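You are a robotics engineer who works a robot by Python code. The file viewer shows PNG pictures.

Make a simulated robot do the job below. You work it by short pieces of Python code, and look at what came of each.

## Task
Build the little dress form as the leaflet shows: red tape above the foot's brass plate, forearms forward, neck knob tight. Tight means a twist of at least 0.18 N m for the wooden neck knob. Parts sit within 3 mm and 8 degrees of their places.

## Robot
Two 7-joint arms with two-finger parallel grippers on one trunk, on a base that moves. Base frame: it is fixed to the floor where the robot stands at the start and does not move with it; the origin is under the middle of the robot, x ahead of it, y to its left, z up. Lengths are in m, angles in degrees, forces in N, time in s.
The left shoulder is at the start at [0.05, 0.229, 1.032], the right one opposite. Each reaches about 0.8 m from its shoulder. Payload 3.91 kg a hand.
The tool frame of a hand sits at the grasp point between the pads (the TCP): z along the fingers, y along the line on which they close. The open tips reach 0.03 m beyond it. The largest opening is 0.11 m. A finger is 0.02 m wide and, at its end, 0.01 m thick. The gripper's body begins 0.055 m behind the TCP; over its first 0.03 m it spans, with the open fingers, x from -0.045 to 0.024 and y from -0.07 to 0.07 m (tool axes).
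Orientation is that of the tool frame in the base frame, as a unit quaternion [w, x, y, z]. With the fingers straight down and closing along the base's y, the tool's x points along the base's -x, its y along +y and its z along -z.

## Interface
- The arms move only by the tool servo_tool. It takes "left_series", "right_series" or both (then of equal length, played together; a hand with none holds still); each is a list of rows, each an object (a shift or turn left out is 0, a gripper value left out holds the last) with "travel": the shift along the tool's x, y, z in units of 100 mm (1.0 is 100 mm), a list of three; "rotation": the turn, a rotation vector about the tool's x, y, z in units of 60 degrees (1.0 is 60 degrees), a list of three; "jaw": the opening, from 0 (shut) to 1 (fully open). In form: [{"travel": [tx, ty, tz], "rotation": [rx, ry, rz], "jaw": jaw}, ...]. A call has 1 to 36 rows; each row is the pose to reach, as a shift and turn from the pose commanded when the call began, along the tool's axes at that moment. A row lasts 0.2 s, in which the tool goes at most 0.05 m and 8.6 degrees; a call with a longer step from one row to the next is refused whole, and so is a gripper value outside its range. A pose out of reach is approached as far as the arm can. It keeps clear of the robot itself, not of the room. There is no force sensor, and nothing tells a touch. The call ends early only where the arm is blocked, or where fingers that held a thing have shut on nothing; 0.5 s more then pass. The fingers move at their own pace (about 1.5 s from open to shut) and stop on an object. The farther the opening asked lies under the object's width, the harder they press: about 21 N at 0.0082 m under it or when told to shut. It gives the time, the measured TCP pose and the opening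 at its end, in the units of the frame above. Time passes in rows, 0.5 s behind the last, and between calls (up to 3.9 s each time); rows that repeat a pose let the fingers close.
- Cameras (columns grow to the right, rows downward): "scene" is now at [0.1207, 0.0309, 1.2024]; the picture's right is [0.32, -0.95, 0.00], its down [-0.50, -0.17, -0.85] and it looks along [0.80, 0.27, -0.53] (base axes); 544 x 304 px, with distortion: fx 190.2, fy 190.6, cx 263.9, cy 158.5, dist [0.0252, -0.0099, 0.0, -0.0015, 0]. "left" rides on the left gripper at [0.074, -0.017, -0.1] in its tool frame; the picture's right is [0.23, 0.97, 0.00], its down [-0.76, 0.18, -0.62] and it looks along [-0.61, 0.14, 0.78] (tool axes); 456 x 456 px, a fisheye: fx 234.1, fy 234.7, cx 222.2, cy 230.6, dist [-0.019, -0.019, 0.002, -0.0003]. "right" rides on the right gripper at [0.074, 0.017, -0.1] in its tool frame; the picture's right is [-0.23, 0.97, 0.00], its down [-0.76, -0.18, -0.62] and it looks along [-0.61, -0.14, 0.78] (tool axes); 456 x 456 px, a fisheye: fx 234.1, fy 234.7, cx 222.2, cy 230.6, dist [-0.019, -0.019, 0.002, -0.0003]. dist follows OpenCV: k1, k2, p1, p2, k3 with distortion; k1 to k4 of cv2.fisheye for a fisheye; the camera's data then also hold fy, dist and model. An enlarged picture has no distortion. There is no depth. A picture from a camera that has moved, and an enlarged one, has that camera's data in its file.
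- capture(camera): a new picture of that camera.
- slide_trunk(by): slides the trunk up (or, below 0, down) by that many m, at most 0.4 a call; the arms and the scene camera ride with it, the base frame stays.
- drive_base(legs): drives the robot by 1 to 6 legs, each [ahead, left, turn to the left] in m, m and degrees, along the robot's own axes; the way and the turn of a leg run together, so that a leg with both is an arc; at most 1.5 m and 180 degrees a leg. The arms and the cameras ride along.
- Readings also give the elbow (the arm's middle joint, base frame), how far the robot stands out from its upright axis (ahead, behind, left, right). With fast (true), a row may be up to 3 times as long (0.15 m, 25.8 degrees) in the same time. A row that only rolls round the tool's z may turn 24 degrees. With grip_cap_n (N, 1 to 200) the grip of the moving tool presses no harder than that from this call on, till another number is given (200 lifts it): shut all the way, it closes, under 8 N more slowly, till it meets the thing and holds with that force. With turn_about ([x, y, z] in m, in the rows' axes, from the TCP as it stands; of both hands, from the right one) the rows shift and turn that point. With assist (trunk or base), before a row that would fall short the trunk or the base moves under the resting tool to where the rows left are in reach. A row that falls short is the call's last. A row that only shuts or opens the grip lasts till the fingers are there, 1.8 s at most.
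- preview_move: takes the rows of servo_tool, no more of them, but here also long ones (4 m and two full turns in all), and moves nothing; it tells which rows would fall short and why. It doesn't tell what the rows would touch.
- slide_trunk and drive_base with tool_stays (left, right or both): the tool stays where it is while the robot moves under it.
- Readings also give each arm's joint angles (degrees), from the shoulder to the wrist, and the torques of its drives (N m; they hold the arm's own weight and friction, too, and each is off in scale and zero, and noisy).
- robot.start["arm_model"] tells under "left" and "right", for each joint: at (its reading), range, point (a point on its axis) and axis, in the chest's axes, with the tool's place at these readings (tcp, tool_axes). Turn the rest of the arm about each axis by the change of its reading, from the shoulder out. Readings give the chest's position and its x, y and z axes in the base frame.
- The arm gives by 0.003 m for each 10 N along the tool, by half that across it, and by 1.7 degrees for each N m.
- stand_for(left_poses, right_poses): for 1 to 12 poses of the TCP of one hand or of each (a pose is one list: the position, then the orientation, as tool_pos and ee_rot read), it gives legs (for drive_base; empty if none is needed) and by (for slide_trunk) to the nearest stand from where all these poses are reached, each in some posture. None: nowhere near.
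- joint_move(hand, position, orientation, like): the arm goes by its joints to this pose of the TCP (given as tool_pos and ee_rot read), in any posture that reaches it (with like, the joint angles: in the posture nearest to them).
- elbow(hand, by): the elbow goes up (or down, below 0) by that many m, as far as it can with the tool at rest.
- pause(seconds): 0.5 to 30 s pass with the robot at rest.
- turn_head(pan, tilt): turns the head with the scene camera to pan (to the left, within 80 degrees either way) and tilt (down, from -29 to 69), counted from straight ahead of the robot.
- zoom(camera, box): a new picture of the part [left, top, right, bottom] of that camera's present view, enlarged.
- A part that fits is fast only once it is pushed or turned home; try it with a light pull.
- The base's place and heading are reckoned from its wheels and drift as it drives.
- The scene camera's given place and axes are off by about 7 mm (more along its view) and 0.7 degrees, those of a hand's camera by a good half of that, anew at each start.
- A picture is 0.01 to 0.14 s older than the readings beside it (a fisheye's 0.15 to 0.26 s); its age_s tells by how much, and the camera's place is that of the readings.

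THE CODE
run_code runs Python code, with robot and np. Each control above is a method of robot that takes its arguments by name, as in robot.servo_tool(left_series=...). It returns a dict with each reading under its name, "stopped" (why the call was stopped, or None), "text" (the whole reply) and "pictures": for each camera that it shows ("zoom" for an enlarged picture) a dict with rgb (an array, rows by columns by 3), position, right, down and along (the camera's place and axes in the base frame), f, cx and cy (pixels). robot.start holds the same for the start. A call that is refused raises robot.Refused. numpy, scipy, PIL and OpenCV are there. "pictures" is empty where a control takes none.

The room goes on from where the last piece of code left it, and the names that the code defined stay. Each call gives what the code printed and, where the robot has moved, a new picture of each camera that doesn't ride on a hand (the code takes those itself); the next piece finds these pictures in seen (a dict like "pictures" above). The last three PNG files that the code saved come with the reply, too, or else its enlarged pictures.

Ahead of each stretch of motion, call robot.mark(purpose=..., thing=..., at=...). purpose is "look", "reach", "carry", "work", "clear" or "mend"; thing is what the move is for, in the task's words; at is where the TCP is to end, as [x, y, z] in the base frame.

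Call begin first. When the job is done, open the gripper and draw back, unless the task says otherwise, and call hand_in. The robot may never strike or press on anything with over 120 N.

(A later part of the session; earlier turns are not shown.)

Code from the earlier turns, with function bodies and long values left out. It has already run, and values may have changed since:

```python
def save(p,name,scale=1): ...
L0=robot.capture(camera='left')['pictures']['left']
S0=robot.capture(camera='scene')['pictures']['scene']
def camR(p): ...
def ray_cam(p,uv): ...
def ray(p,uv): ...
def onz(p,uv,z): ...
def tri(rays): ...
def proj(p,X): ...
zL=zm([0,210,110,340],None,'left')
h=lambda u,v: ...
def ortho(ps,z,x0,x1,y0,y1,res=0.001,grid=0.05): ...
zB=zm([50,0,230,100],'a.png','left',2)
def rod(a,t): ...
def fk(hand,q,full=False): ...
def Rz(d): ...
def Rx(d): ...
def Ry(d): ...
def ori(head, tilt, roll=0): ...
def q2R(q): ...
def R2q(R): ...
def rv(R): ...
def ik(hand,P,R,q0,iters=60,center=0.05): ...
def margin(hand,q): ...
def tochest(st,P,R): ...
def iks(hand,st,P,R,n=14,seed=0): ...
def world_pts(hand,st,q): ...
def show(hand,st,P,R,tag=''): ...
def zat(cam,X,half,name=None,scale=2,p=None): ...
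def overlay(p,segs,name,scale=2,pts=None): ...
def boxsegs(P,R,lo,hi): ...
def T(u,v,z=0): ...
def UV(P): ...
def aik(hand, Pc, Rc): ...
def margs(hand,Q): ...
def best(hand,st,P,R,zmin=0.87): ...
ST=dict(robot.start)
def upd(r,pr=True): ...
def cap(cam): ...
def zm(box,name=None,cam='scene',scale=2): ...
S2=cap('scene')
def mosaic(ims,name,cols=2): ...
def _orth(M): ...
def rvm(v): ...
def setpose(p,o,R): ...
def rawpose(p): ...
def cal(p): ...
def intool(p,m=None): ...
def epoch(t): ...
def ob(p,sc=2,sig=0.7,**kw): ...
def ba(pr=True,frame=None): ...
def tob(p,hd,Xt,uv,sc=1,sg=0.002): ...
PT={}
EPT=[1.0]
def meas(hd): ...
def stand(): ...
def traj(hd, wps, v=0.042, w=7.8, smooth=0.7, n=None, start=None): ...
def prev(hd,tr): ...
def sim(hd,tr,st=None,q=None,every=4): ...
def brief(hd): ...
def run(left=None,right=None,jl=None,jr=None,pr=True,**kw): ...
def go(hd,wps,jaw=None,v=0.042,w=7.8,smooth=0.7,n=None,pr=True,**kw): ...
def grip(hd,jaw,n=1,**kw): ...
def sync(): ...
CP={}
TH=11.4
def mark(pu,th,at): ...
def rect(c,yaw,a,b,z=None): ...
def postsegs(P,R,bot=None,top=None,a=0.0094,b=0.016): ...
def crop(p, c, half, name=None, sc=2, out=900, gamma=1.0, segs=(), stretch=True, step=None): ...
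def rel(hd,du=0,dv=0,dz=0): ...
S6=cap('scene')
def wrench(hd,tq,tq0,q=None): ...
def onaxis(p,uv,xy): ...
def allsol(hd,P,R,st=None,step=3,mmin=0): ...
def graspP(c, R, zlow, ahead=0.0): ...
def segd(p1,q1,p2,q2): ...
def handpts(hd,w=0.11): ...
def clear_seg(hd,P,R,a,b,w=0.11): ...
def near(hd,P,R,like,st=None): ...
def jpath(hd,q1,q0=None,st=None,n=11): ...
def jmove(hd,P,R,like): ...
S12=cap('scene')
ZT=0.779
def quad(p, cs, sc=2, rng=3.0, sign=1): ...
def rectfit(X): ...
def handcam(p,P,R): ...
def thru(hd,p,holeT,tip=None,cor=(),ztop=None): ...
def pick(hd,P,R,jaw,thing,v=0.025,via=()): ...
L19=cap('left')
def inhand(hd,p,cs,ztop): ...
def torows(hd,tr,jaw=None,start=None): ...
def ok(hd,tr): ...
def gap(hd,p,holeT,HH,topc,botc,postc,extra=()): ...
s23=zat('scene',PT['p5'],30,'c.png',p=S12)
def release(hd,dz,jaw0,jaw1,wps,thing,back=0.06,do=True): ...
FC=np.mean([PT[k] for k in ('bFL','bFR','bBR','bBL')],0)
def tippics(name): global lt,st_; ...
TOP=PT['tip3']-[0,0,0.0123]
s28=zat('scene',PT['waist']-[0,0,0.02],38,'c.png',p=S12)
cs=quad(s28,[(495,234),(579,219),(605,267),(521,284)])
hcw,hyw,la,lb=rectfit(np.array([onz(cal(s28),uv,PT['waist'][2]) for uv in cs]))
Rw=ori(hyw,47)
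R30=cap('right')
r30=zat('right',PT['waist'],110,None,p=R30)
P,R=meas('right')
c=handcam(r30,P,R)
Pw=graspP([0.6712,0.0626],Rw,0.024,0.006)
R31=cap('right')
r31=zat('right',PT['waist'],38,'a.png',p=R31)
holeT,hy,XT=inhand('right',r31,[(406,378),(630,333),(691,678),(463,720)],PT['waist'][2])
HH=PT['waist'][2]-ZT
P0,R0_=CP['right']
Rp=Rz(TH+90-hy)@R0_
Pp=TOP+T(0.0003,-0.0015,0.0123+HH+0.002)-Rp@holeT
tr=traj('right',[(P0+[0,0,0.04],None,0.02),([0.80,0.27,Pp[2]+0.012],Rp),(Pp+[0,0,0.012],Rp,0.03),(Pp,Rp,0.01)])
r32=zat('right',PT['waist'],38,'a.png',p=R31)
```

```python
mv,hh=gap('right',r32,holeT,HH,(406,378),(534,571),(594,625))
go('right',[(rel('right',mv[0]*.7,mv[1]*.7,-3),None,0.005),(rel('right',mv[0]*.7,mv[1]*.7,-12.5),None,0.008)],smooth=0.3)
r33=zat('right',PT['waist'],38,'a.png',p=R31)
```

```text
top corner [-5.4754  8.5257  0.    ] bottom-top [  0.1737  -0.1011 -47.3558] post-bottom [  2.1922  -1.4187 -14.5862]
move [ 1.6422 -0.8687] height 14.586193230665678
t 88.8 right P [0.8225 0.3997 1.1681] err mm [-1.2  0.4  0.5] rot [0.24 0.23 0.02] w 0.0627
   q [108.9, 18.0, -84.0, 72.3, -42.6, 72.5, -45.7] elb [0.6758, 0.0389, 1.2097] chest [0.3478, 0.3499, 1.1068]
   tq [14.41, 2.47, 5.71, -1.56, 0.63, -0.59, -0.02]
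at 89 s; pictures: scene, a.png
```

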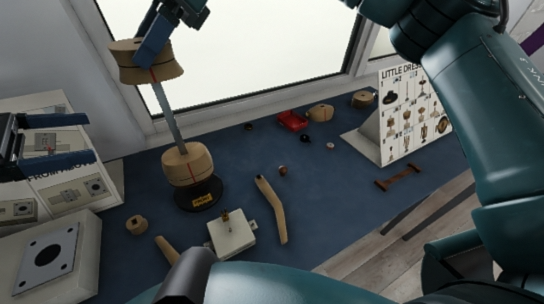

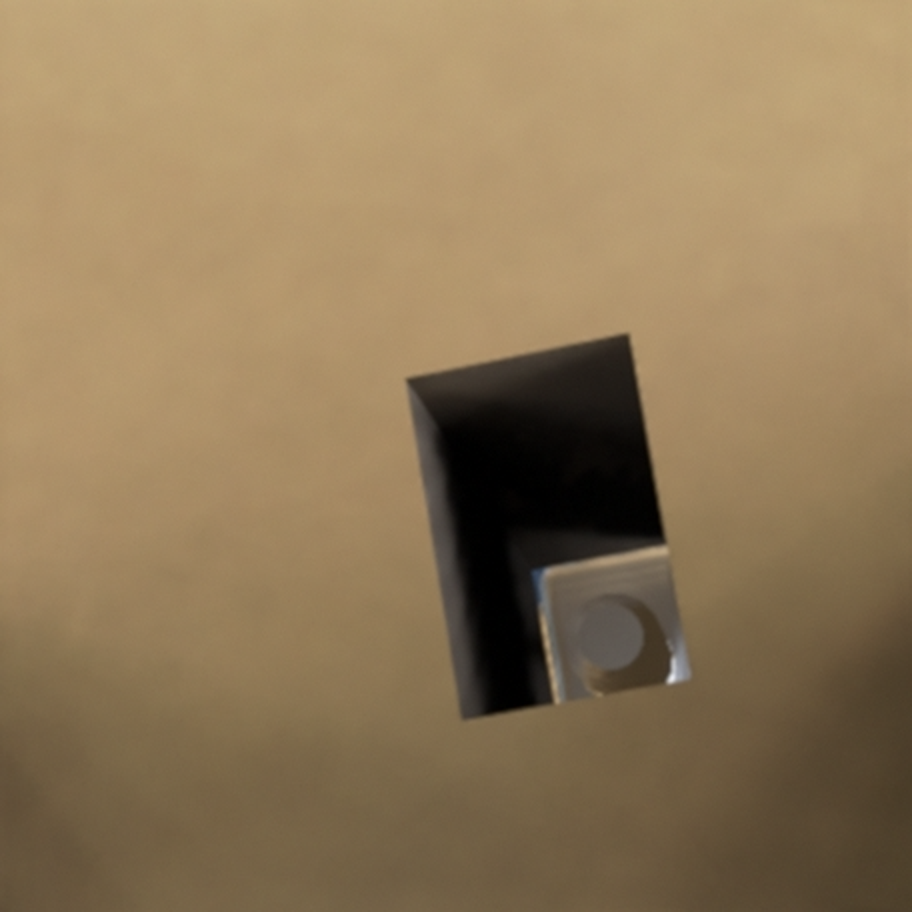

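```python
mv,hh=gap('right',r33,holeT,HH,(406,378),(534,571),(538,568))
tqa=ST['right_joint torques']
go('right',[(rel('right',mv[0]*.65,mv[1]*.65,0),None,0.002),(rel('right',mv[0]*.65,mv[1]*.65,-6),None,0.003)],smooth=0.2)
print(wrench('right',ST['right_joint torques'],tqa))
r34=zat('right',PT['waist'],38,'a.png',p=R31)
s34c=zat('scene',PT['chest']-[0,0,0.02],24,'b.png',p=S12);s34s=zat('scene',PT['shoulder']-[0,0,0.02],26,'c.png',p=S12)
```

```text
top corner [-5.4813  8.5251  0.    ] bottom-top [  0.113   -0.0956 -47.3558] post-bottom [ 0.0816  0.6539 -2.2845]
move [-0.4684  1.2039] height 2.284462031739487
t 89.8 right P [0.8224 0.3991 1.1619] err mm [-0.8 -0.9  0.3] rot [ 0.26  0.08 -0.04] w 0.0627
   q [108.4, 18.2, -84.2, 73.1, -43.0, 71.8, -45.7] elb [0.6727, 0.0338, 1.2056] chest [0.3479, 0.3499, 1.1068]
   tq [14.62, 2.52, 6.01, -0.83, 0.7, -0.61, 0.08]
[-0.3479  0.3565  0.2029]
at 90 s; pictures: scene, a.png, b.png, c.png
```

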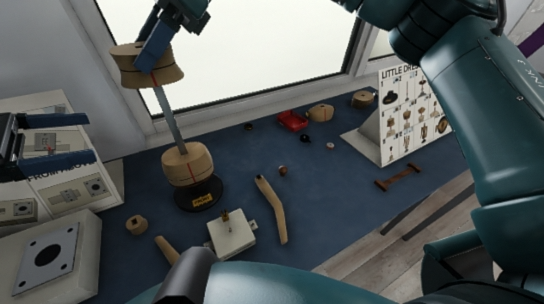

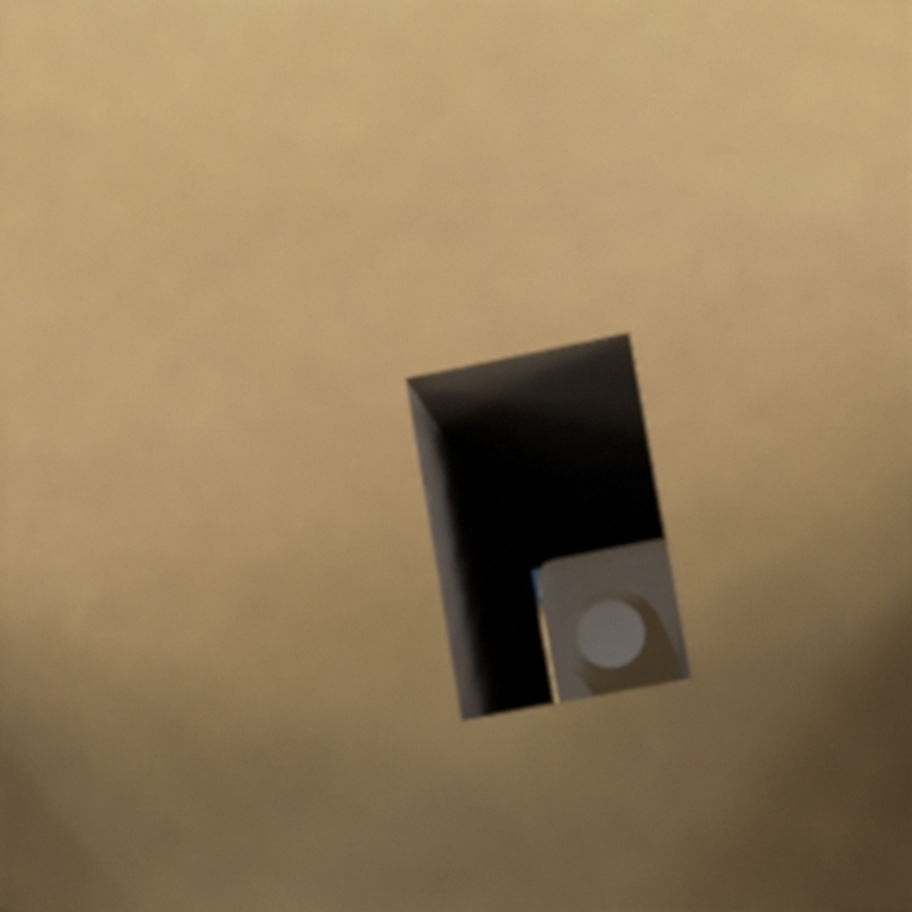

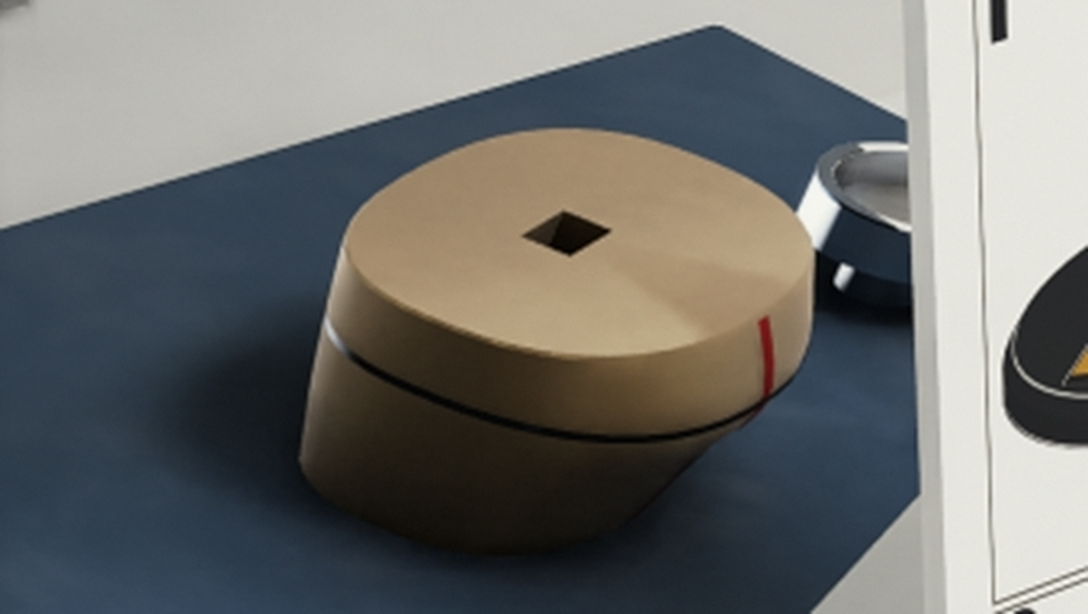

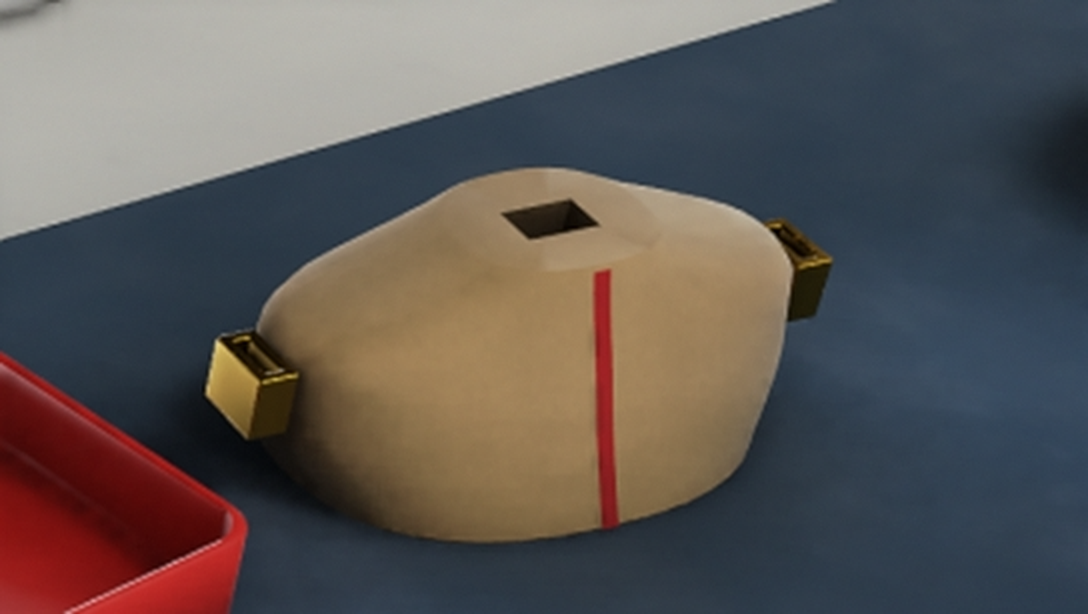

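```python
tr=traj('right',[(rel('right',0,0,-30),None,0.015),(rel('right',0,0,-166),None,0.028),(rel('right',0,0,-177),None,0.006)],smooth=0.7);ok('right',tr)
run(right=tr)
l35=zat('left',FC+[0,0,0.12],70,'a.png',p=L19)
cs=quad(s34c,[(521,236),(564,210),(611,230),(568,256)]);ob(s34c,chest=(cs.mean(0)+.5)*2-.5)
cs2=quad(s34s,[(499,213),(571,199),(600,225),(528,240)]);ob(s34s,shoulder=(cs2.mean(0)+.5)*2-.5);ba(False)
hcc,hyc,la,lb=rectfit(np.array([onz(cal(s34c),uv,PT['chest'][2]) for uv in cs]));print(hcc,hyc,la,lb,UV(hcc))
hcs,hys,la,lb=rectfit(np.array([onz(cal(s34s),uv,PT['shoulder'][2]) for uv in cs2]));print(hcs,hys,la,lb,UV(hcs))
mosaic([ortho([cal(s34c)],hcc[2],1.04,1.20,-0.43,-0.27,0.0003,0.02),ortho([cal(s34s)],ZT,1.0,1.16,-0.21,-0.05,0.0003,0.02)],'b.png')
ortho([cal(S12),cal(s34c),cal(s34s),cal(s23)],ZT,0.7,1.35,-0.7,0.3,0.001).save('c.png')
print('back edge',UV(onz(cal(s34s),h(0,240),ZT)),UV(onz(cal(s34c),h(715,25),ZT)))
print('leaflet top',UV(tri([ray(cal(S0),(957/2.5,235/2.5)),ray(cal(zL),h(268,712))])[0]),UV(tri([ray(cal(S0),(957/2.5,235/2.5)),ray(cal(S2),(378.5,69.5))])[0]))
```

```text
right 11 rows: every row is in reach
t 92.4 right P [0.8222 0.4008 0.9859] err mm [-1.   0.8  1.3] rot [0.23 0.05 0.03] w 0.0627
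   q [92.2, 22.4, -91.9, 84.0, -52.1, 55.8, -52.8] elb [0.6845, 0.0127, 1.1182] chest [0.348, 0.3519, 1.1079]
   tq [14.29, 1.75, 6.66, 0.22, 0.64, -0.47, 0.01]
[ 1.1187 -0.3484  0.8286] 114.56083139067927 0.016622337047520704 0.01077080294133116 [ 1.0278 -0.5626  0.8286]
[ 1.0861 -0.1237  0.826 ] 94.99002363343652 0.01675886924643872 0.010800799472320042 [ 1.0402 -0.3359  0.826 ]
back edge [ 1.146  -0.2805  0.779 ] [ 1.1463 -0.7691  0.779 ]
leaflet top [ 0.8575 -0.3205  1.0409] [ 0.8565 -0.3206  1.0416]
at 92 s; pictures: scene, a.png, b.png, c.png
```

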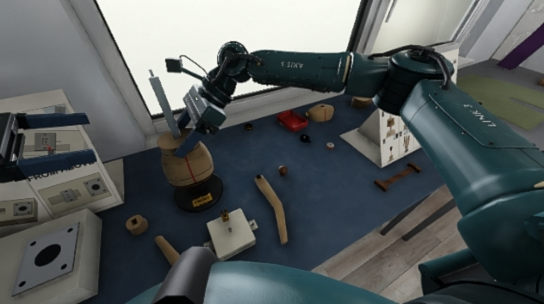

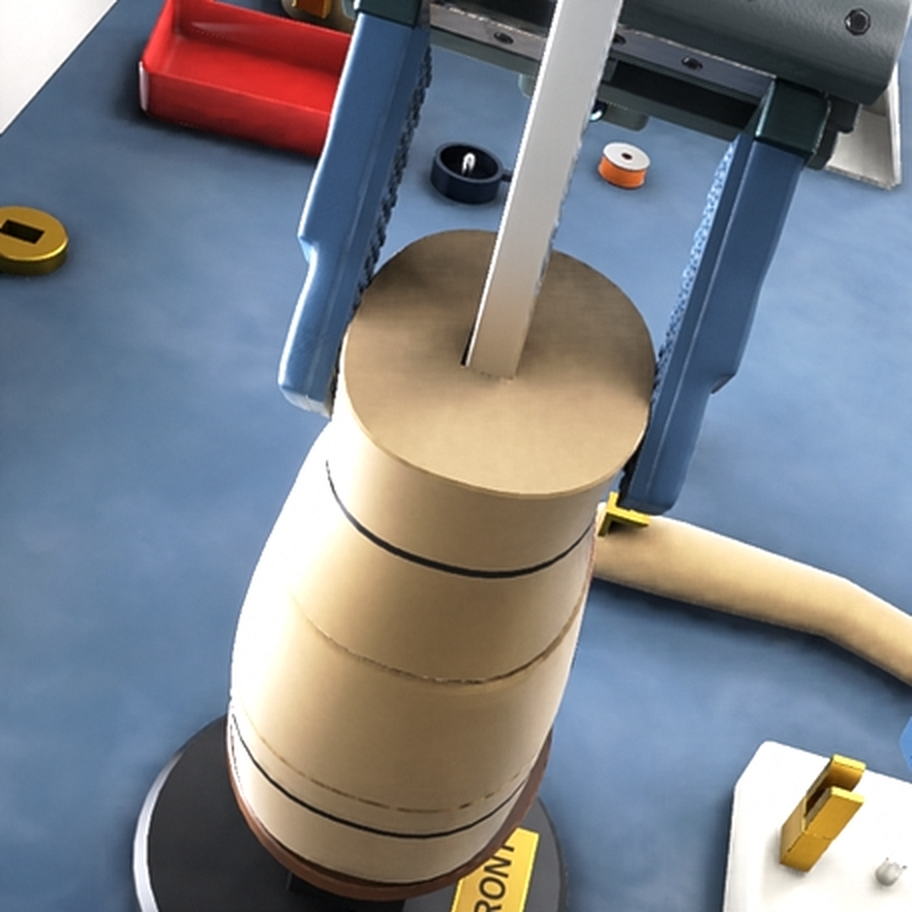

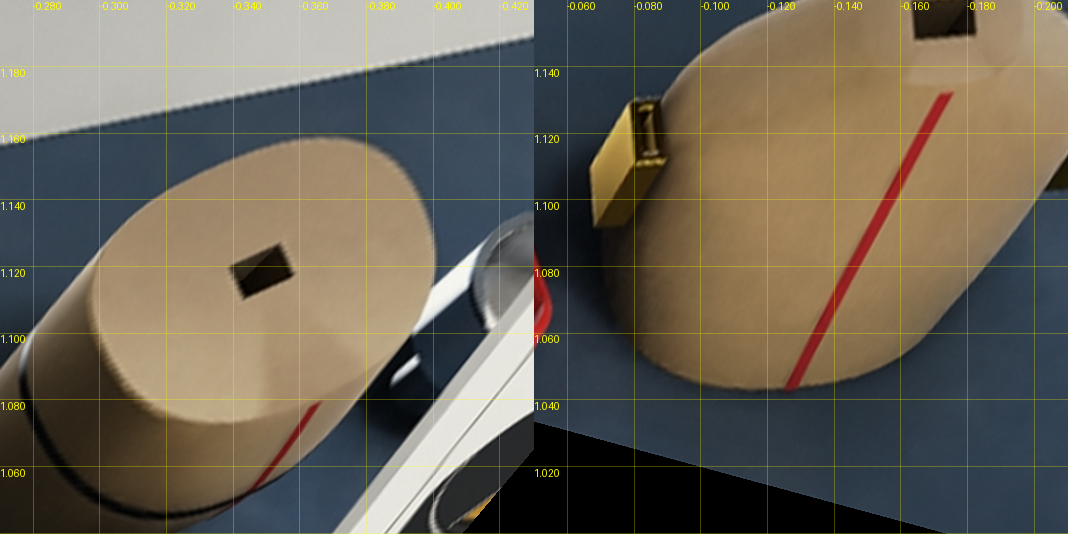

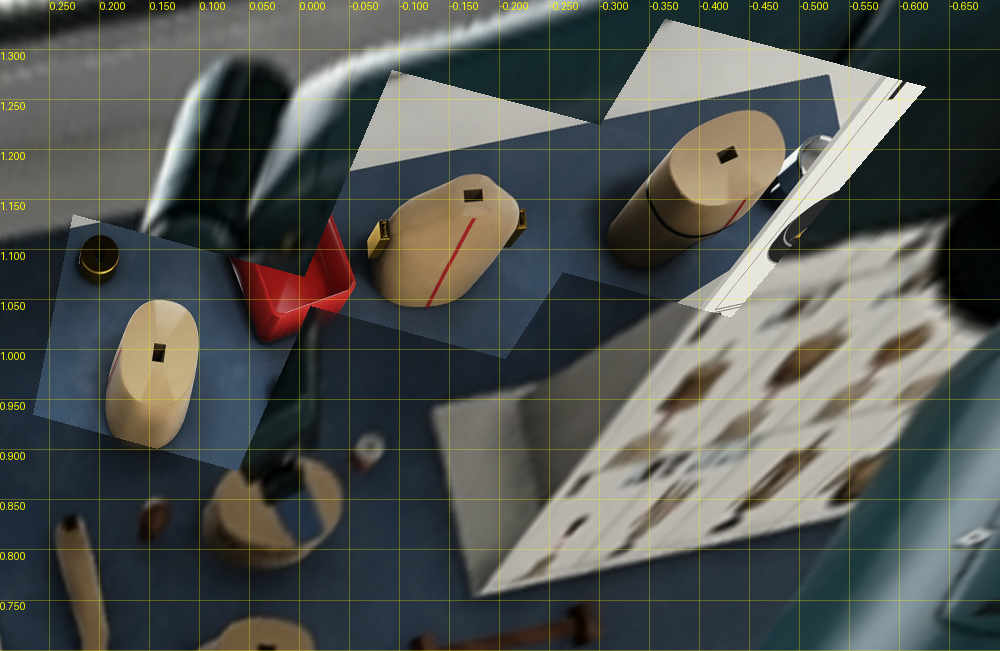

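```python
L35=cap('left');R35=cap('right')
st=stand();segs=[]
for z,col in ((0.78,(255,0,0)),(1.0,(0,255,0))):
    for rad in (0.15,0.2):
        a=np.radians(np.linspace(-100,100,30));segs.append((np.c_[st[0]+rad*np.cos(a),st[1]+rad*np.sin(a),np.full(30,z)],col))
overlay(cal(L35),segs,'a.png',2)
gu=np.linspace(0,1,16);gv=np.linspace(-0.69,-0.32,20)
LEAF=np.array([T(0.703+s*0.155,v,0.779+s*0.263) for s in gu for v in gv]+[T(0.89-s*0.07,v,0.779+s*0.2) for s in gu[::2] for v in gv[4:-4]])
def dseg(X,a,b):
    t=np.clip((X-a)@(b-a)/((b-a)@(b-a)),0,1);return np.linalg.norm(X-a-t[:,None]*(b-a),axis=1).min()
def evalpose(hd,st,P,R,psis=(60,80,100,120,132)):
    o=aik(hd,*tochest(st,P,R))
    if o is None: return None
    Q,E,W=o;m=np.minimum(margs(hd,Q),Q[...,3]-8).max(1);Rc=Rz(st[2]);c=np.array([st[0],st[1],st[3]]);S=Rc@[0.05,0.229*(1 if hd=='left' else -1),0]+c;W=Rc@W+c;out=[]
    for ps in psis:
        i=int(round((ps+180)/4));e=Rc@E[i]+c;out.append((m[i],min(dseg(LEAF,e,W)-0.045,dseg(LEAF,S,e)-0.06)))
    return np.array(out)
def search(hd,P,R,vs,hs,zs,psis=(80,100,120),top=8):
    res=[]
    for v in vs:
        for hg in hs:
            u=0.575-np.hypot(0.155*np.cos(np.radians(hg)),0.235*np.sin(np.radians(hg)))-0.012
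            for z in zs:
                b=T(u,v);o=evalpose(hd,(b[0],b[1],TH+hg,z),P,R,psis)
                if o is not None: res.append((min(o[:,0].min()/400,o[:,1].min()),round(u,3),round(v,2),hg,z,o[:,0].round(),o[:,1].round(3)))
    for r in sorted(res,key=lambda r:-r[0])[:top]: print(*r[1:])
for th in (47,55):
    Rc_=ori(hyc-180,th);Pc_=graspP(hcc,Rc_,0.018,0.006);print('chest L',th);search('left',Pc_,Rc_,np.arange(-0.7,0.1,0.04),range(-70,1,10),(1.0,1.1,1.2))
for th in (38,45):
    Rs_=ori(hys,th);Ps_=graspP(hcs,Rs_,0.004,0.002);print('shoulder R',th);search('right',Ps_,Rs_,np.arange(-0.7,0.2,0.04),range(-20,71,10),(1.1,1.2,1.27),psis=(110,128),top=5)
Rs_=ori(hys-180,47);Ps_=graspP(hcs,Rs_,0.004,0.002);print('shoulder L');search('left',Ps_,Rs_,np.arange(-0.2,0.2,0.04),range(-70,1,10),(1.0,1.1),top=8)
```

```text
chest L 47
0.345 -0.14 -60 1.0 [50. 45. 19.] [0.068 0.058 0.041]
0.357 -0.22 -50 1.0 [59. 45. 18.] [0.071 0.059 0.04 ]
0.357 -0.18 -50 1.0 [49. 46. 21.] [0.066 0.056 0.039]
0.336 -0.22 -70 1.0 [62. 32. 25.] [0.073 0.059 0.037]
0.336 -0.1 -70 1.0 [50. 45. 15.] [0.068 0.057 0.04 ]
0.345 -0.1 -60 1.0 [37. 37. 23.] [0.058 0.05  0.037]
0.336 -0.06 -70 1.0 [37. 37. 21.] [0.058 0.05  0.037]
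0.371 -0.26 -40 1.0 [58. 45. 21.] [0.067 0.055 0.036]
chest L 55
0.345 -0.1 -60 1.0 [44. 44. 22.] [0.078 0.069 0.055]
0.357 -0.14 -50 1.0 [44. 44. 23.] [0.076 0.068 0.054]
0.371 -0.22 -40 1.0 [54. 46. 23.] [0.078 0.069 0.052]
0.357 -0.18 -50 1.0 [55. 46. 21.] [0.082 0.073 0.056]
0.371 -0.26 -40 1.0 [62. 45. 20.] [0.081 0.07  0.052]
0.336 -0.22 -70 1.0 [59. 41. 28.] [0.084 0.072 0.051]
0.371 -0.18 -40 1.0 [42. 42. 25.] [0.072 0.064 0.05 ]
0.345 -0.06 -60 1.0 [28. 28. 25.] [0.064 0.059 0.049]
shoulder R 38
0.345 -0.54 60 1.27 [41. 38.] [0.019 0.037]
0.345 -0.5 60 1.27 [45. 43.] [0.019 0.04 ]
0.336 -0.54 70 1.27 [45. 45.] [0.019 0.039]
0.336 -0.58 70 1.27 [41. 41.] [0.019 0.037]
0.345 -0.46 60 1.27 [48. 48.] [0.017 0.039]
shoulder R 45
0.345 -0.54 60 1.27 [39. 39.] [0.007 0.026]
0.336 -0.58 70 1.27 [39. 39.] [0.007 0.026]
0.345 -0.5 60 1.27 [43. 43.] [0.007 0.028]
0.336 -0.54 70 1.27 [43. 43.] [0.007 0.028]
0.357 -0.5 50 1.27 [38. 34.] [0.005 0.023]
shoulder L
0.336 -0.08 -70 1.0 [56. 57. 45.] [0.215 0.212 0.206]
0.345 -0.2 -60 1.0 [52. 55. 44.] [0.211 0.206 0.197]
0.336 -0.12 -70 1.0 [36. 50. 45.] [0.213 0.21  0.202]
0.345 -0.16 -60 1.0 [54. 36. 32.] [0.213 0.21  0.202]
0.336 0.04 -70 1.1 [39. 39. 31.] [0.211 0.209 0.205]
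0.336 0.0 -70 1.1 [48. 48. 29.] [0.212 0.21  0.205]
0.345 0.0 -60 1.1 [39. 39. 28.] [0.211 0.209 0.205]
0.336 -0.2 -70 1.0 [27. 40. 39.] [0.194 0.198 0.19 ]
at 92 s; pictures: a.png
```

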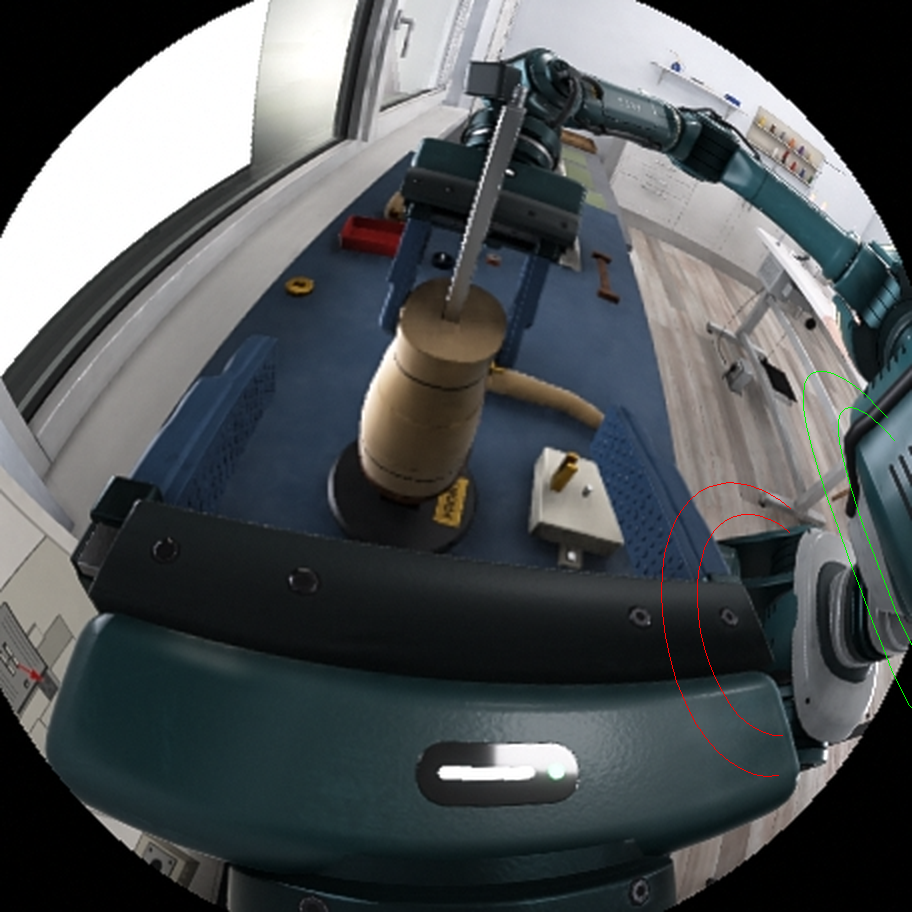

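```python
zb=zm([345,225,456,390],None,'left');c=cal(zb)
def RB(x,y,z): return Rz(st[2])@np.array([x,y,0])+[st[0],st[1],z]
segs=[]
for z,col in ((0.70,(255,0,0)),(0.76,(0,255,0))):
    segs.append((np.array([RB(.07,-.17,z),RB(.07,.17,z),RB(-.07,.17,z),RB(-.07,-.17,z),RB(.07,-.17,z)]),col))
segs.append((np.array([RB(0,0,.6),RB(0,0,1.0)]),(255,255,0)))
overlay(c,segs,'a.png',2)
```

```text
at 92 s; pictures: a.png
```

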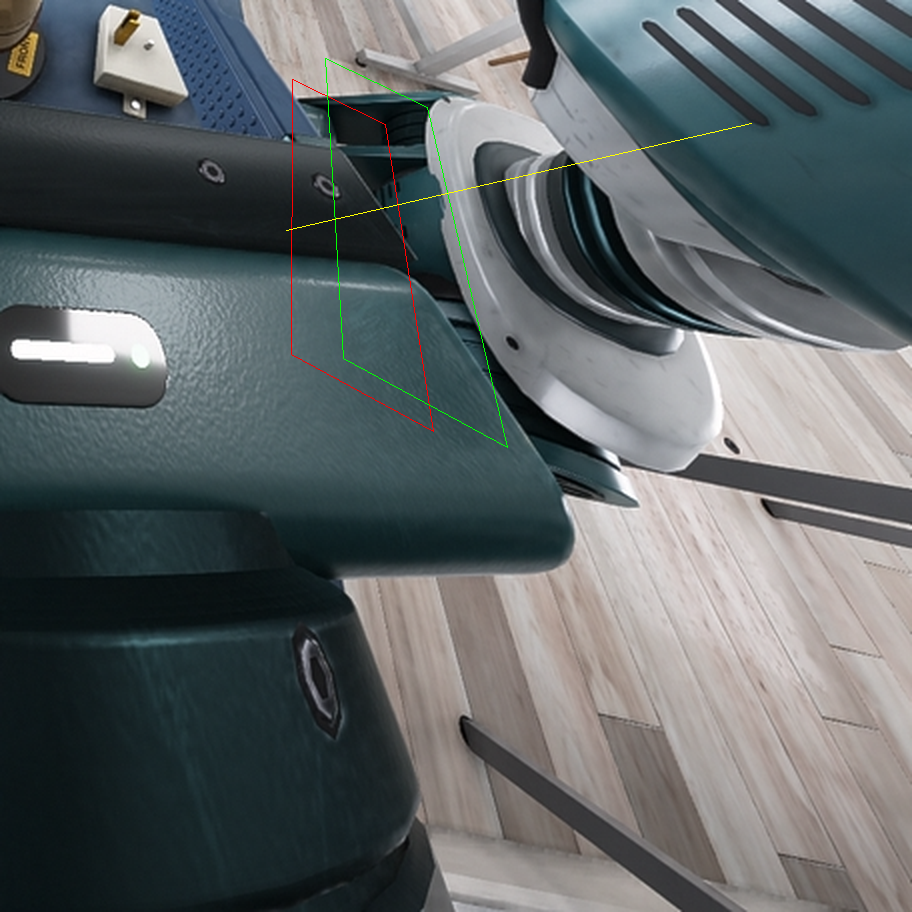

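```python
def rray(uv):
    o,d=ray(c,h(*uv));return Rz(-st[2])@(o-[st[0],st[1],0]),Rz(-st[2])@d
def aty(uv,y):
    o,d=rray(uv);return o+d*(y-o[1])/d[1]
print('ring',aty((600,235),0),'front',aty((455,235),0),'chest low',aty((530,90),0.08),aty((530,90),0.0))
o1,d1=rray((450,98));o2,d2=rray((680,468));M=np.array([1,-1,1]);print(tri([(o1*M,d1*M),(o2,d2)]))
print('hip link',aty((635,505),0.2),aty((560,490),0.2),aty((345,150),-0.1),aty((305,100),-0.2))
```

```text
ring [-0.0946  0.      0.8559] front [-0.0642  0.      0.7624] chest low [0.1751 0.08   1.007 ] [0.0865 0.     0.9558]
(array([-0.0669,  0.1555,  0.8273]), [0.02920932921183933, 0.02920932921183925])
hip link [-0.0096  0.2     0.8689] [-0.0188  0.2     0.8265] [-0.0115 -0.1     0.6917] [ 0.0044 -0.2     0.6425]
at 92 s; pictures: none, as the robot has not moved
```

```python
zB['cam']='left';zB['t']=0;zB['st']=L0['st']
print('legs',[UV(onz(cal(zB),h(*uv),0)) for uv in [(432,635),(495,678)]],UV(onz(cal(S0),(122,279),0)))
print('leg top',UV(onz(cal(S0),(520,230),0.70)))
def ubase(hg): return 0.575-(0.04*np.cos(np.radians(hg))+0.22*abs(np.sin(np.radians(hg))))-0.055
TC=49
Rc_=ori(hyc-180,TC);Pc_=graspP(hcc,Rc_,0.018,0.006)
Rs_=ori(hys-180,47);Ps_=graspP(hcs,Rs_,0.004,0.002)
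Rhi=ori(TH-90,TC);Phi=TOP+T(0,0.01,0.075);Plo=TOP+T(0,0.01,-0.09)
def f(o): return 'x' if o is None else f'{o[:,0].round()} {o[:,1].min():.3f}'
for hg,z in ((0,1.108),(-15,1.108),(0,1.06)):
    print(hg,z,ubase(hg))
    for v in np.arange(-0.44,-0.05,0.04):
        b=T(ubase(hg),v);s_=(b[0],b[1],TH+hg,z)
        print(round(v,2),' | '.join(f(evalpose('left',s_,P,R,(80,100,120))) for P,R in ((Pc_,Rc_),(Ps_,Rs_),(Phi,Rhi),(Plo,Rhi))))
```

```text
legs [array([ 0.5157, -0.8254,  0.    ]), array([ 0.6084, -0.7273,  0.    ])] [0.5931 0.8788 0.    ]
leg top [ 0.6167 -0.7535  0.7   ]
0 1.108 0.4799999999999999
-0.44 [34. 32. 23.] 0.010 | [47. 46. 24.] 0.157 | x | x
-0.4 [26. 25. 21.] 0.011 | [49. 45. 24.] 0.168 | x | x
-0.36 [19. 17. 14.] 0.009 | [45. 44. 24.] 0.176 | x | x
-0.32 [9. 8. 5.] 0.005 | [40. 39. 24.] 0.182 | x | [-9. -6. -4.] 0.330
-0.28 [-5. -6. -7.] -0.010 | [34. 33. 24.] 0.186 | [-19. -17. -16.] 0.355 | [-0.  5.  9.] 0.355
-0.24 x | [27. 27. 23.] 0.189 | [-8. -4. -2.] 0.382 | [ 6. 13. 17.] 0.382
-0.2 x | [19. 19. 16.] 0.188 | [-0.  4.  6.] 0.411 | [12. 20. 25.] 0.411
-0.16 x | [7. 6. 5.] 0.181 | [ 6. 11. 13.] 0.441 | [18. 26. 31.] 0.441
-0.12 x | x | [12. 18. 19.] 0.473 | [24. 32. 31.] 0.473
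-0.08 x | x | [18. 24. 18.] 0.506 | [29. 31. 30.] 0.506
-15 1.108 0.42442277702588266
-0.44 [51. 43. 22.] 0.009 | [45. 50. 25.] 0.151 | x | x
-0.4 [44. 43. 23.] 0.012 | [49. 50. 24.] 0.163 | x | x
-0.36 [37. 37. 23.] 0.012 | [50. 49. 24.] 0.173 | x | x
-0.32 [29. 28. 24.] 0.009 | [48. 48. 24.] 0.180 | x | x
-0.28 [19. 18. 16.] 0.004 | [45. 45. 24.] 0.185 | x | [-4.  1.  4.] 0.341
-0.24 x | [41. 41. 25.] 0.189 | [-12.  -9.  -7.] 0.367 | [ 3.  9. 13.] 0.367
-0.2 x | [34. 34. 25.] 0.190 | [-4.  0.  3.] 0.395 | [ 9. 17. 21.] 0.395
-0.16 x | [23. 23. 23.] 0.188 | [ 3.  8. 10.] 0.424 | [15. 23. 28.] 0.424
-0.12 x | x | [ 9. 14. 17.] 0.455 | [21. 29. 33.] 0.455
-0.08 x | x | [15. 21. 19.] 0.488 | [26. 35. 31.] 0.488
0 1.06 0.4799999999999999
-0.44 [35. 34. 25.] 0.014 | [45. 46. 23.] 0.163 | x | x
-0.4 [28. 27. 23.] 0.017 | [48. 45. 23.] 0.173 | x | x
-0.36 [21. 20. 16.] 0.018 | [47. 45. 24.] 0.181 | x | x
-0.32 [12. 11.  8.] 0.017 | [42. 42. 24.] 0.188 | x | [-15. -13. -11.] 0.311
-0.28 [ 1.  0. -2.] 0.009 | [36. 36. 24.] 0.192 | x | [-4.  1.  4.] 0.337
-0.24 x | [30. 29. 25.] 0.195 | [-15. -12. -11.] 0.365 | [ 3.  9. 13.] 0.365
-0.2 x | [23. 22. 19.] 0.196 | [-5. -2. -1.] 0.395 | [ 9. 16. 20.] 0.395
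-0.16 x | [13. 13. 11.] 0.194 | [2. 5. 7.] 0.426 | [15. 22. 27.] 0.426
-0.12 x | x | [ 8. 12. 14.] 0.459 | [21. 29. 27.] 0.459
-0.08 x | x | [14. 18. 14.] 0.492 | [26. 34. 26.] 0.492
at 92 s; pictures: none, as the robot has not moved
```

```python
def ubase(hg): return 0.575-(0.02*np.cos(np.radians(hg))+0.22*abs(np.sin(np.radians(hg))))-0.045
TC=52
Rc_=ori(hyc-180,TC);Pc_=graspP(hcc,Rc_,0.018,0.012);Rhi=ori(TH-90,TC)
for hg,z in ((-25,1.04),(-25,1.108),(-40,1.04),(-40,1.108),(-55,1.108)):
    print(hg,z,ubase(hg))
    for v in np.arange(-0.36,0.1,0.04):
        b=T(ubase(hg),v);s_=(b[0],b[1],TH+hg,z)
        print(round(v,2),' | '.join(f(evalpose('left',s_,P,R,(68,88,108))) for P,R in ((Pc_,Rc_),(Ps_,Rs_),(Phi,Rhi),(Plo,Rhi))))
X=handpts('left',0.1)@Rc_.T+Pc_
from scipy.spatial import cKDTree
KL=cKDTree(LEAF);print('hand-leaflet',KL.query(X)[0].min(),'max u',(X@Rz(TH))[:,0].max())
```

```text
-25 1.04 0.4188978266763131
-0.36 [54. 57. 35.] 0.051 | [44. 55. 34.] 0.192 | x | x
-0.32 [47. 50. 36.] 0.052 | [46. 58. 34.] 0.199 | x | x
-0.28 [40. 42. 36.] 0.051 | [49. 60. 35.] 0.204 | x | [-17. -14. -11.] 0.281
-0.24 [32. 33. 32.] 0.047 | [51. 62. 35.] 0.207 | x | [-9. -3.  1.] 0.309
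-0.2 [21. 22. 21.] 0.036 | [53. 58. 36.] 0.209 | [-17. -14. -13.] 0.339 | [-3.  4.  9.] 0.339
-0.16 x | [52. 52. 37.] 0.210 | [-9. -5. -3.] 0.370 | [ 3. 11. 16.] 0.370
-0.12 x | [44. 44. 37.] 0.211 | [-1.  3.  5.] 0.403 | [ 9. 17. 23.] 0.403
-0.08 x | [34. 34. 34.] 0.210 | [ 5. 10. 12.] 0.437 | [15. 23. 25.] 0.437
-0.04 x | [16. 16. 16.] 0.204 | [11. 16. 16.] 0.472 | [20. 29. 25.] 0.472
-0.0 x | x | [16. 22. 16.] 0.507 | [25. 35. 26.] 0.507
0.04 x | x | [21. 27. 17.] 0.543 | [30. 34. 27.] 0.543
0.08 x | x | [26. 32. 18.] 0.579 | [30. 30. 29.] 0.579
-25 1.108 0.4188978266763131
-0.36 [52. 54. 35.] 0.039 | [47. 57. 41.] 0.186 | x | x
-0.32 [45. 47. 35.] 0.039 | [50. 60. 39.] 0.193 | x | x
-0.28 [37. 39. 35.] 0.037 | [53. 59. 38.] 0.199 | x | [-12.  -7.  -3.] 0.308
-0.24 [28. 29. 28.] 0.030 | [55. 55. 38.] 0.202 | [-18. -14. -12.] 0.333 | [-5.  2.  7.] 0.333
-0.2 [3. 3. 3.] 0.000 | [51. 51. 38.] 0.204 | [-9. -5. -2.] 0.362 | [ 1.  9. 15.] 0.362
-0.16 x | [44. 44. 37.] 0.205 | [-2.  3.  6.] 0.391 | [ 7. 15. 22.] 0.391
-0.12 x | [36. 36. 36.] 0.205 | [ 4. 10. 13.] 0.423 | [12. 22. 28.] 0.423
-0.08 x | [22. 22. 22.] 0.201 | [10. 16. 20.] 0.455 | [17. 28. 29.] 0.455
-0.04 x | x | [15. 22. 20.] 0.489 | [23. 33. 29.] 0.489
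-0.0 x | x | [21. 28. 20.] 0.523 | [28. 36. 30.] 0.523
0.04 x | x | [26. 33. 20.] 0.558 | [31. 31. 31.] 0.558
0.08 x | x | [30. 37. 22.] 0.594 | [27. 27. 27.] 0.594
-40 1.04 0.3732658370065818
-0.36 [62. 62. 33.] 0.046 | [40. 51. 30.] 0.168 | x | x
-0.32 [64. 63. 34.] 0.049 | [43. 54. 31.] 0.191 | x | x
-0.28 [61. 62. 35.] 0.051 | [46. 57. 33.] 0.198 | x | x
-0.24 [53. 53. 36.] 0.050 | [49. 60. 34.] 0.203 | x | [-18. -15. -13.] 0.280
-0.2 [42. 42. 37.] 0.046 | [51. 61. 35.] 0.206 | x | [-10.  -4.  -0.] 0.308
-0.16 [26. 26. 26.] 0.035 | [53. 57. 36.] 0.209 | [-18. -15. -14.] 0.337 | [-3.  4.  8.] 0.337
-0.12 x | [51. 51. 37.] 0.210 | [-9. -5. -4.] 0.369 | [ 3. 10. 16.] 0.369
-0.08 x | [44. 44. 38.] 0.210 | [-2.  2.  4.] 0.401 | [ 9. 17. 15.] 0.401
-0.04 x | [34. 34. 34.] 0.209 | [ 4.  9. 10.] 0.435 | [14. 19. 14.] 0.435
-0.0 x | [16. 16. 16.] 0.204 | [10. 15.  9.] 0.470 | [20. 20. 14.] 0.470
0.04 x | x | [16. 20.  8.] 0.505 | [25. 21. 15.] 0.505
0.08 x | x | [21. 21.  9.] 0.541 | [29. 24. 16.] 0.541
-40 1.108 0.3732658370065818
-0.36 [67. 68. 37.] 0.035 | [43. 54. 54.] 0.175 | x | x
-0.32 [62. 62. 37.] 0.038 | [47. 57. 49.] 0.185 | x | x
-0.28 [55. 55. 38.] 0.038 | [50. 60. 45.] 0.192 | x | x
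-0.24 [46. 46. 38.] 0.036 | [52. 58. 43.] 0.198 | x | [-13.  -8.  -5.] 0.307
-0.2 [33. 33. 33.] 0.029 | [55. 55. 42.] 0.201 | [-19. -16. -13.] 0.333 | [-6.  1.  6.] 0.333
-0.16 [5. 5. 5.] 0.002 | [50. 50. 41.] 0.204 | [-10.  -5.  -3.] 0.361 | [ 1.  8. 14.] 0.361
-0.12 x | [44. 44. 41.] 0.205 | [-3.  2.  6.] 0.390 | [ 6. 15. 19.] 0.390
-0.08 x | [35. 35. 35.] 0.204 | [ 3.  9. 12.] 0.421 | [12. 19. 17.] 0.421
-0.04 x | [22. 22. 22.] 0.200 | [ 9. 16. 11.] 0.454 | [17. 19. 17.] 0.454
-0.0 x | x | [15. 19. 10.] 0.487 | [20. 19. 17.] 0.487
0.04 x | x | [20. 21. 10.] 0.522 | [22. 21. 18.] 0.522
0.08 x | x | [25. 23. 12.] 0.556 | [24. 24. 20.] 0.556
-55 1.108 0.33831502152940085
-0.36 [63. 63. 47.] 0.026 | [38. 41. 30.] 0.147 | x | x
-0.32 [67. 67. 43.] 0.031 | [42. 52. 56.] 0.169 | x | x
-0.28 [63. 63. 42.] 0.035 | [45. 55. 59.] 0.180 | x | x
-0.24 [56. 56. 41.] 0.036 | [48. 58. 59.] 0.188 | x | x
-0.2 [48. 48. 41.] 0.034 | [51. 57. 57.] 0.195 | x | [-17. -14. -13.] 0.302
-0.16 [36. 36. 36.] 0.029 | [54. 54. 52.] 0.199 | [-24. -22. -21.] 0.327 | [-8. -2.  3.] 0.327
-0.12 [15. 15. 15.] 0.012 | [50. 50. 48.] 0.202 | [-13.  -9.  -6.] 0.354 | [-1.  6.  9.] 0.354
-0.08 x | [44. 44. 44.] 0.203 | [-5. -0.  3.] 0.383 | [4. 7. 6.] 0.383
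-0.04 x | [36. 36. 36.] 0.203 | [1. 7. 2.] 0.413 | [7. 5. 4.] 0.413
-0.0 x | [24. 24. 24.] 0.200 | [7. 6. 0.] 0.445 | [6. 4. 3.] 0.445
0.04 x | x | [13.  6. -1.] 0.478 | [7. 5. 4.] 0.478
0.08 x | x | [16.  7. -0.] 0.512 | [8. 6. 5.] 0.512
hand-leaflet 0.07197217548379035 max u 1.0938262952421993
at 92 s; pictures: none, as the robot has not moved
```

```python
P0,R0_=CP['right'];Prel=P0-[0,0,0.001]
t2=traj('right',[(Prel-R0_[:,2]*0.06,R0_,0.03),([0.76,0.20,1.15],ori(80,45))],start=(Prel,R0_));trR=[(Prel,R0_)]*2+t2;ok('right',trR)
trL=traj('left',[([0.83,0.61,1.22],ori(-53,TC))],n=len(trR));ok('left',trL)
mark('clear','waist piece',t2[-1][0])
run(left=trL,right=trR,jr=[0.045]+[0.09]*(len(trR)-1))
L36=cap('left');l36=zat('left',FC+[0,0,0.13],80,'a.png',p=L36);s36=zat('scene',FC+[0,0,0.1],110,'b.png',p=S12)
```

```text
right 11 rows: every row is in reach
left 11 rows: every row is in reach
t 95.1 left P [0.8297 0.6101 1.2207] err mm [-0.3  0.1  0.7] rot [-0.08  0.06 -0.18] w 0.1099
   q [107.1, 67.7, -67.9, 97.0, 116.9, -76.0, 166.2] elb [0.5346, 0.8553, 1.1548] chest [0.3479, 0.3517, 1.1076]
   tq [10.4, -1.64, 7.61, -0.22, 0.11, 1.0, -0.02]
t 95.1 right P [0.7598 0.199  1.1519] err mm [-0.2 -1.   1.9] rot [0.02 0.13 0.13] w 0.0896
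   q [114.0, 59.4, -86.1, 107.9, -48.3, 69.4, -29.4] elb [0.5473, -0.139, 1.1819] chest [0.3479, 0.3517, 1.1076]
   tq [9.61, -1.26, 5.64, -2.1, 0.48, -0.55, 0.0]
at 95 s; pictures: scene, a.png, b.png
```

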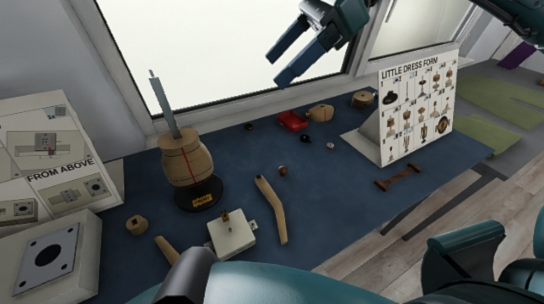

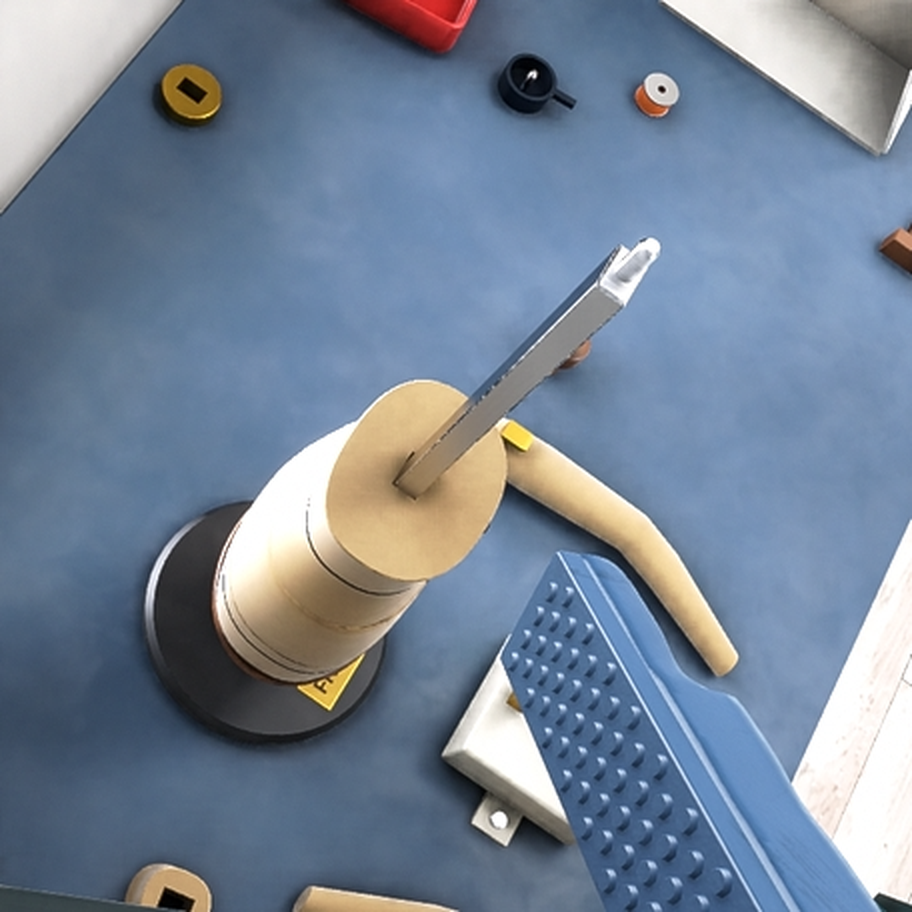

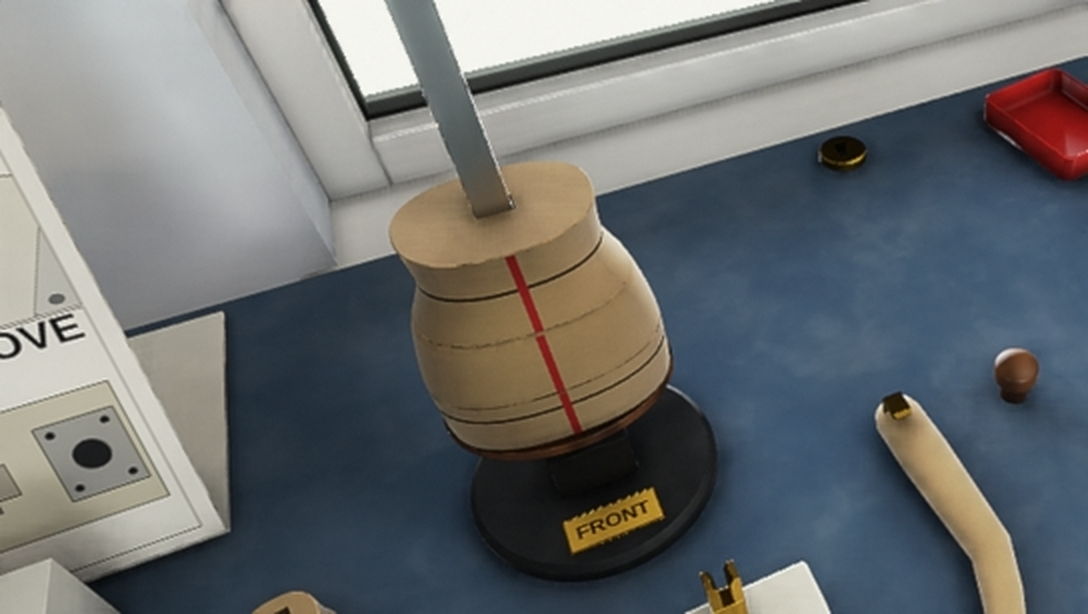

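```python
ob(l36,collar=(192,90.5),bobbin=(661,89),leaf=(880,156))
l36a=zat('left',[0.81,0.235,0.81],38,None,p=L36);s36a=zat('scene',[0.81,0.235,0.81],30,None,p=S12);l36t=zat('left',TOP,30,None,p=L36);s36t=zat('scene',FC+[0,0,0.29],30,None,p=S6)
def drive(u,v,hg,frac=0.35):
    x,y,a=ST['robot x, y, heading'];b=T(u,v);d=Rz(-a)@(b-[x,y,0]);dth=TH+hg-a
    if abs(dth)>3:
        l1=Rz(-dth/2)@d*frac;l2=Rz(-dth)@d*(1-frac);legs=[[l1[0],l1[1],dth],[l2[0],l2[1],0]]
    else: l1=Rz(-dth/2)@d;legs=[[l1[0],l1[1],dth]]
    EPT.append(ST['t']+0.05)
    r=upd(robot.drive_base(legs=[[float(k) for k in l] for l in legs]),False);sync();x,y,a=ST['robot x, y, heading'];print('t',ST['t'],'base',UV([x,y]),a-TH)
mark('reach','chest piece',Pc_)
drive(0.415,-0.32,-25)
S37=cap('scene');L37=cap('left');s37=zat('scene',[0.98,-0.08,0.8],75,'a.png',p=S37);l37=zat('left',[1.03,-0.2,0.8],90,'b.png',p=L37)
```

```text
STOPPED stopped in leg 1: the robot was blocked (the scanner: something stands in the base's way); the commanded pose is now the measured one
t 101.0 base [0.4142 0.1289 0.    ] -21.3
at 101 s; pictures: scene, a.png, b.png
```

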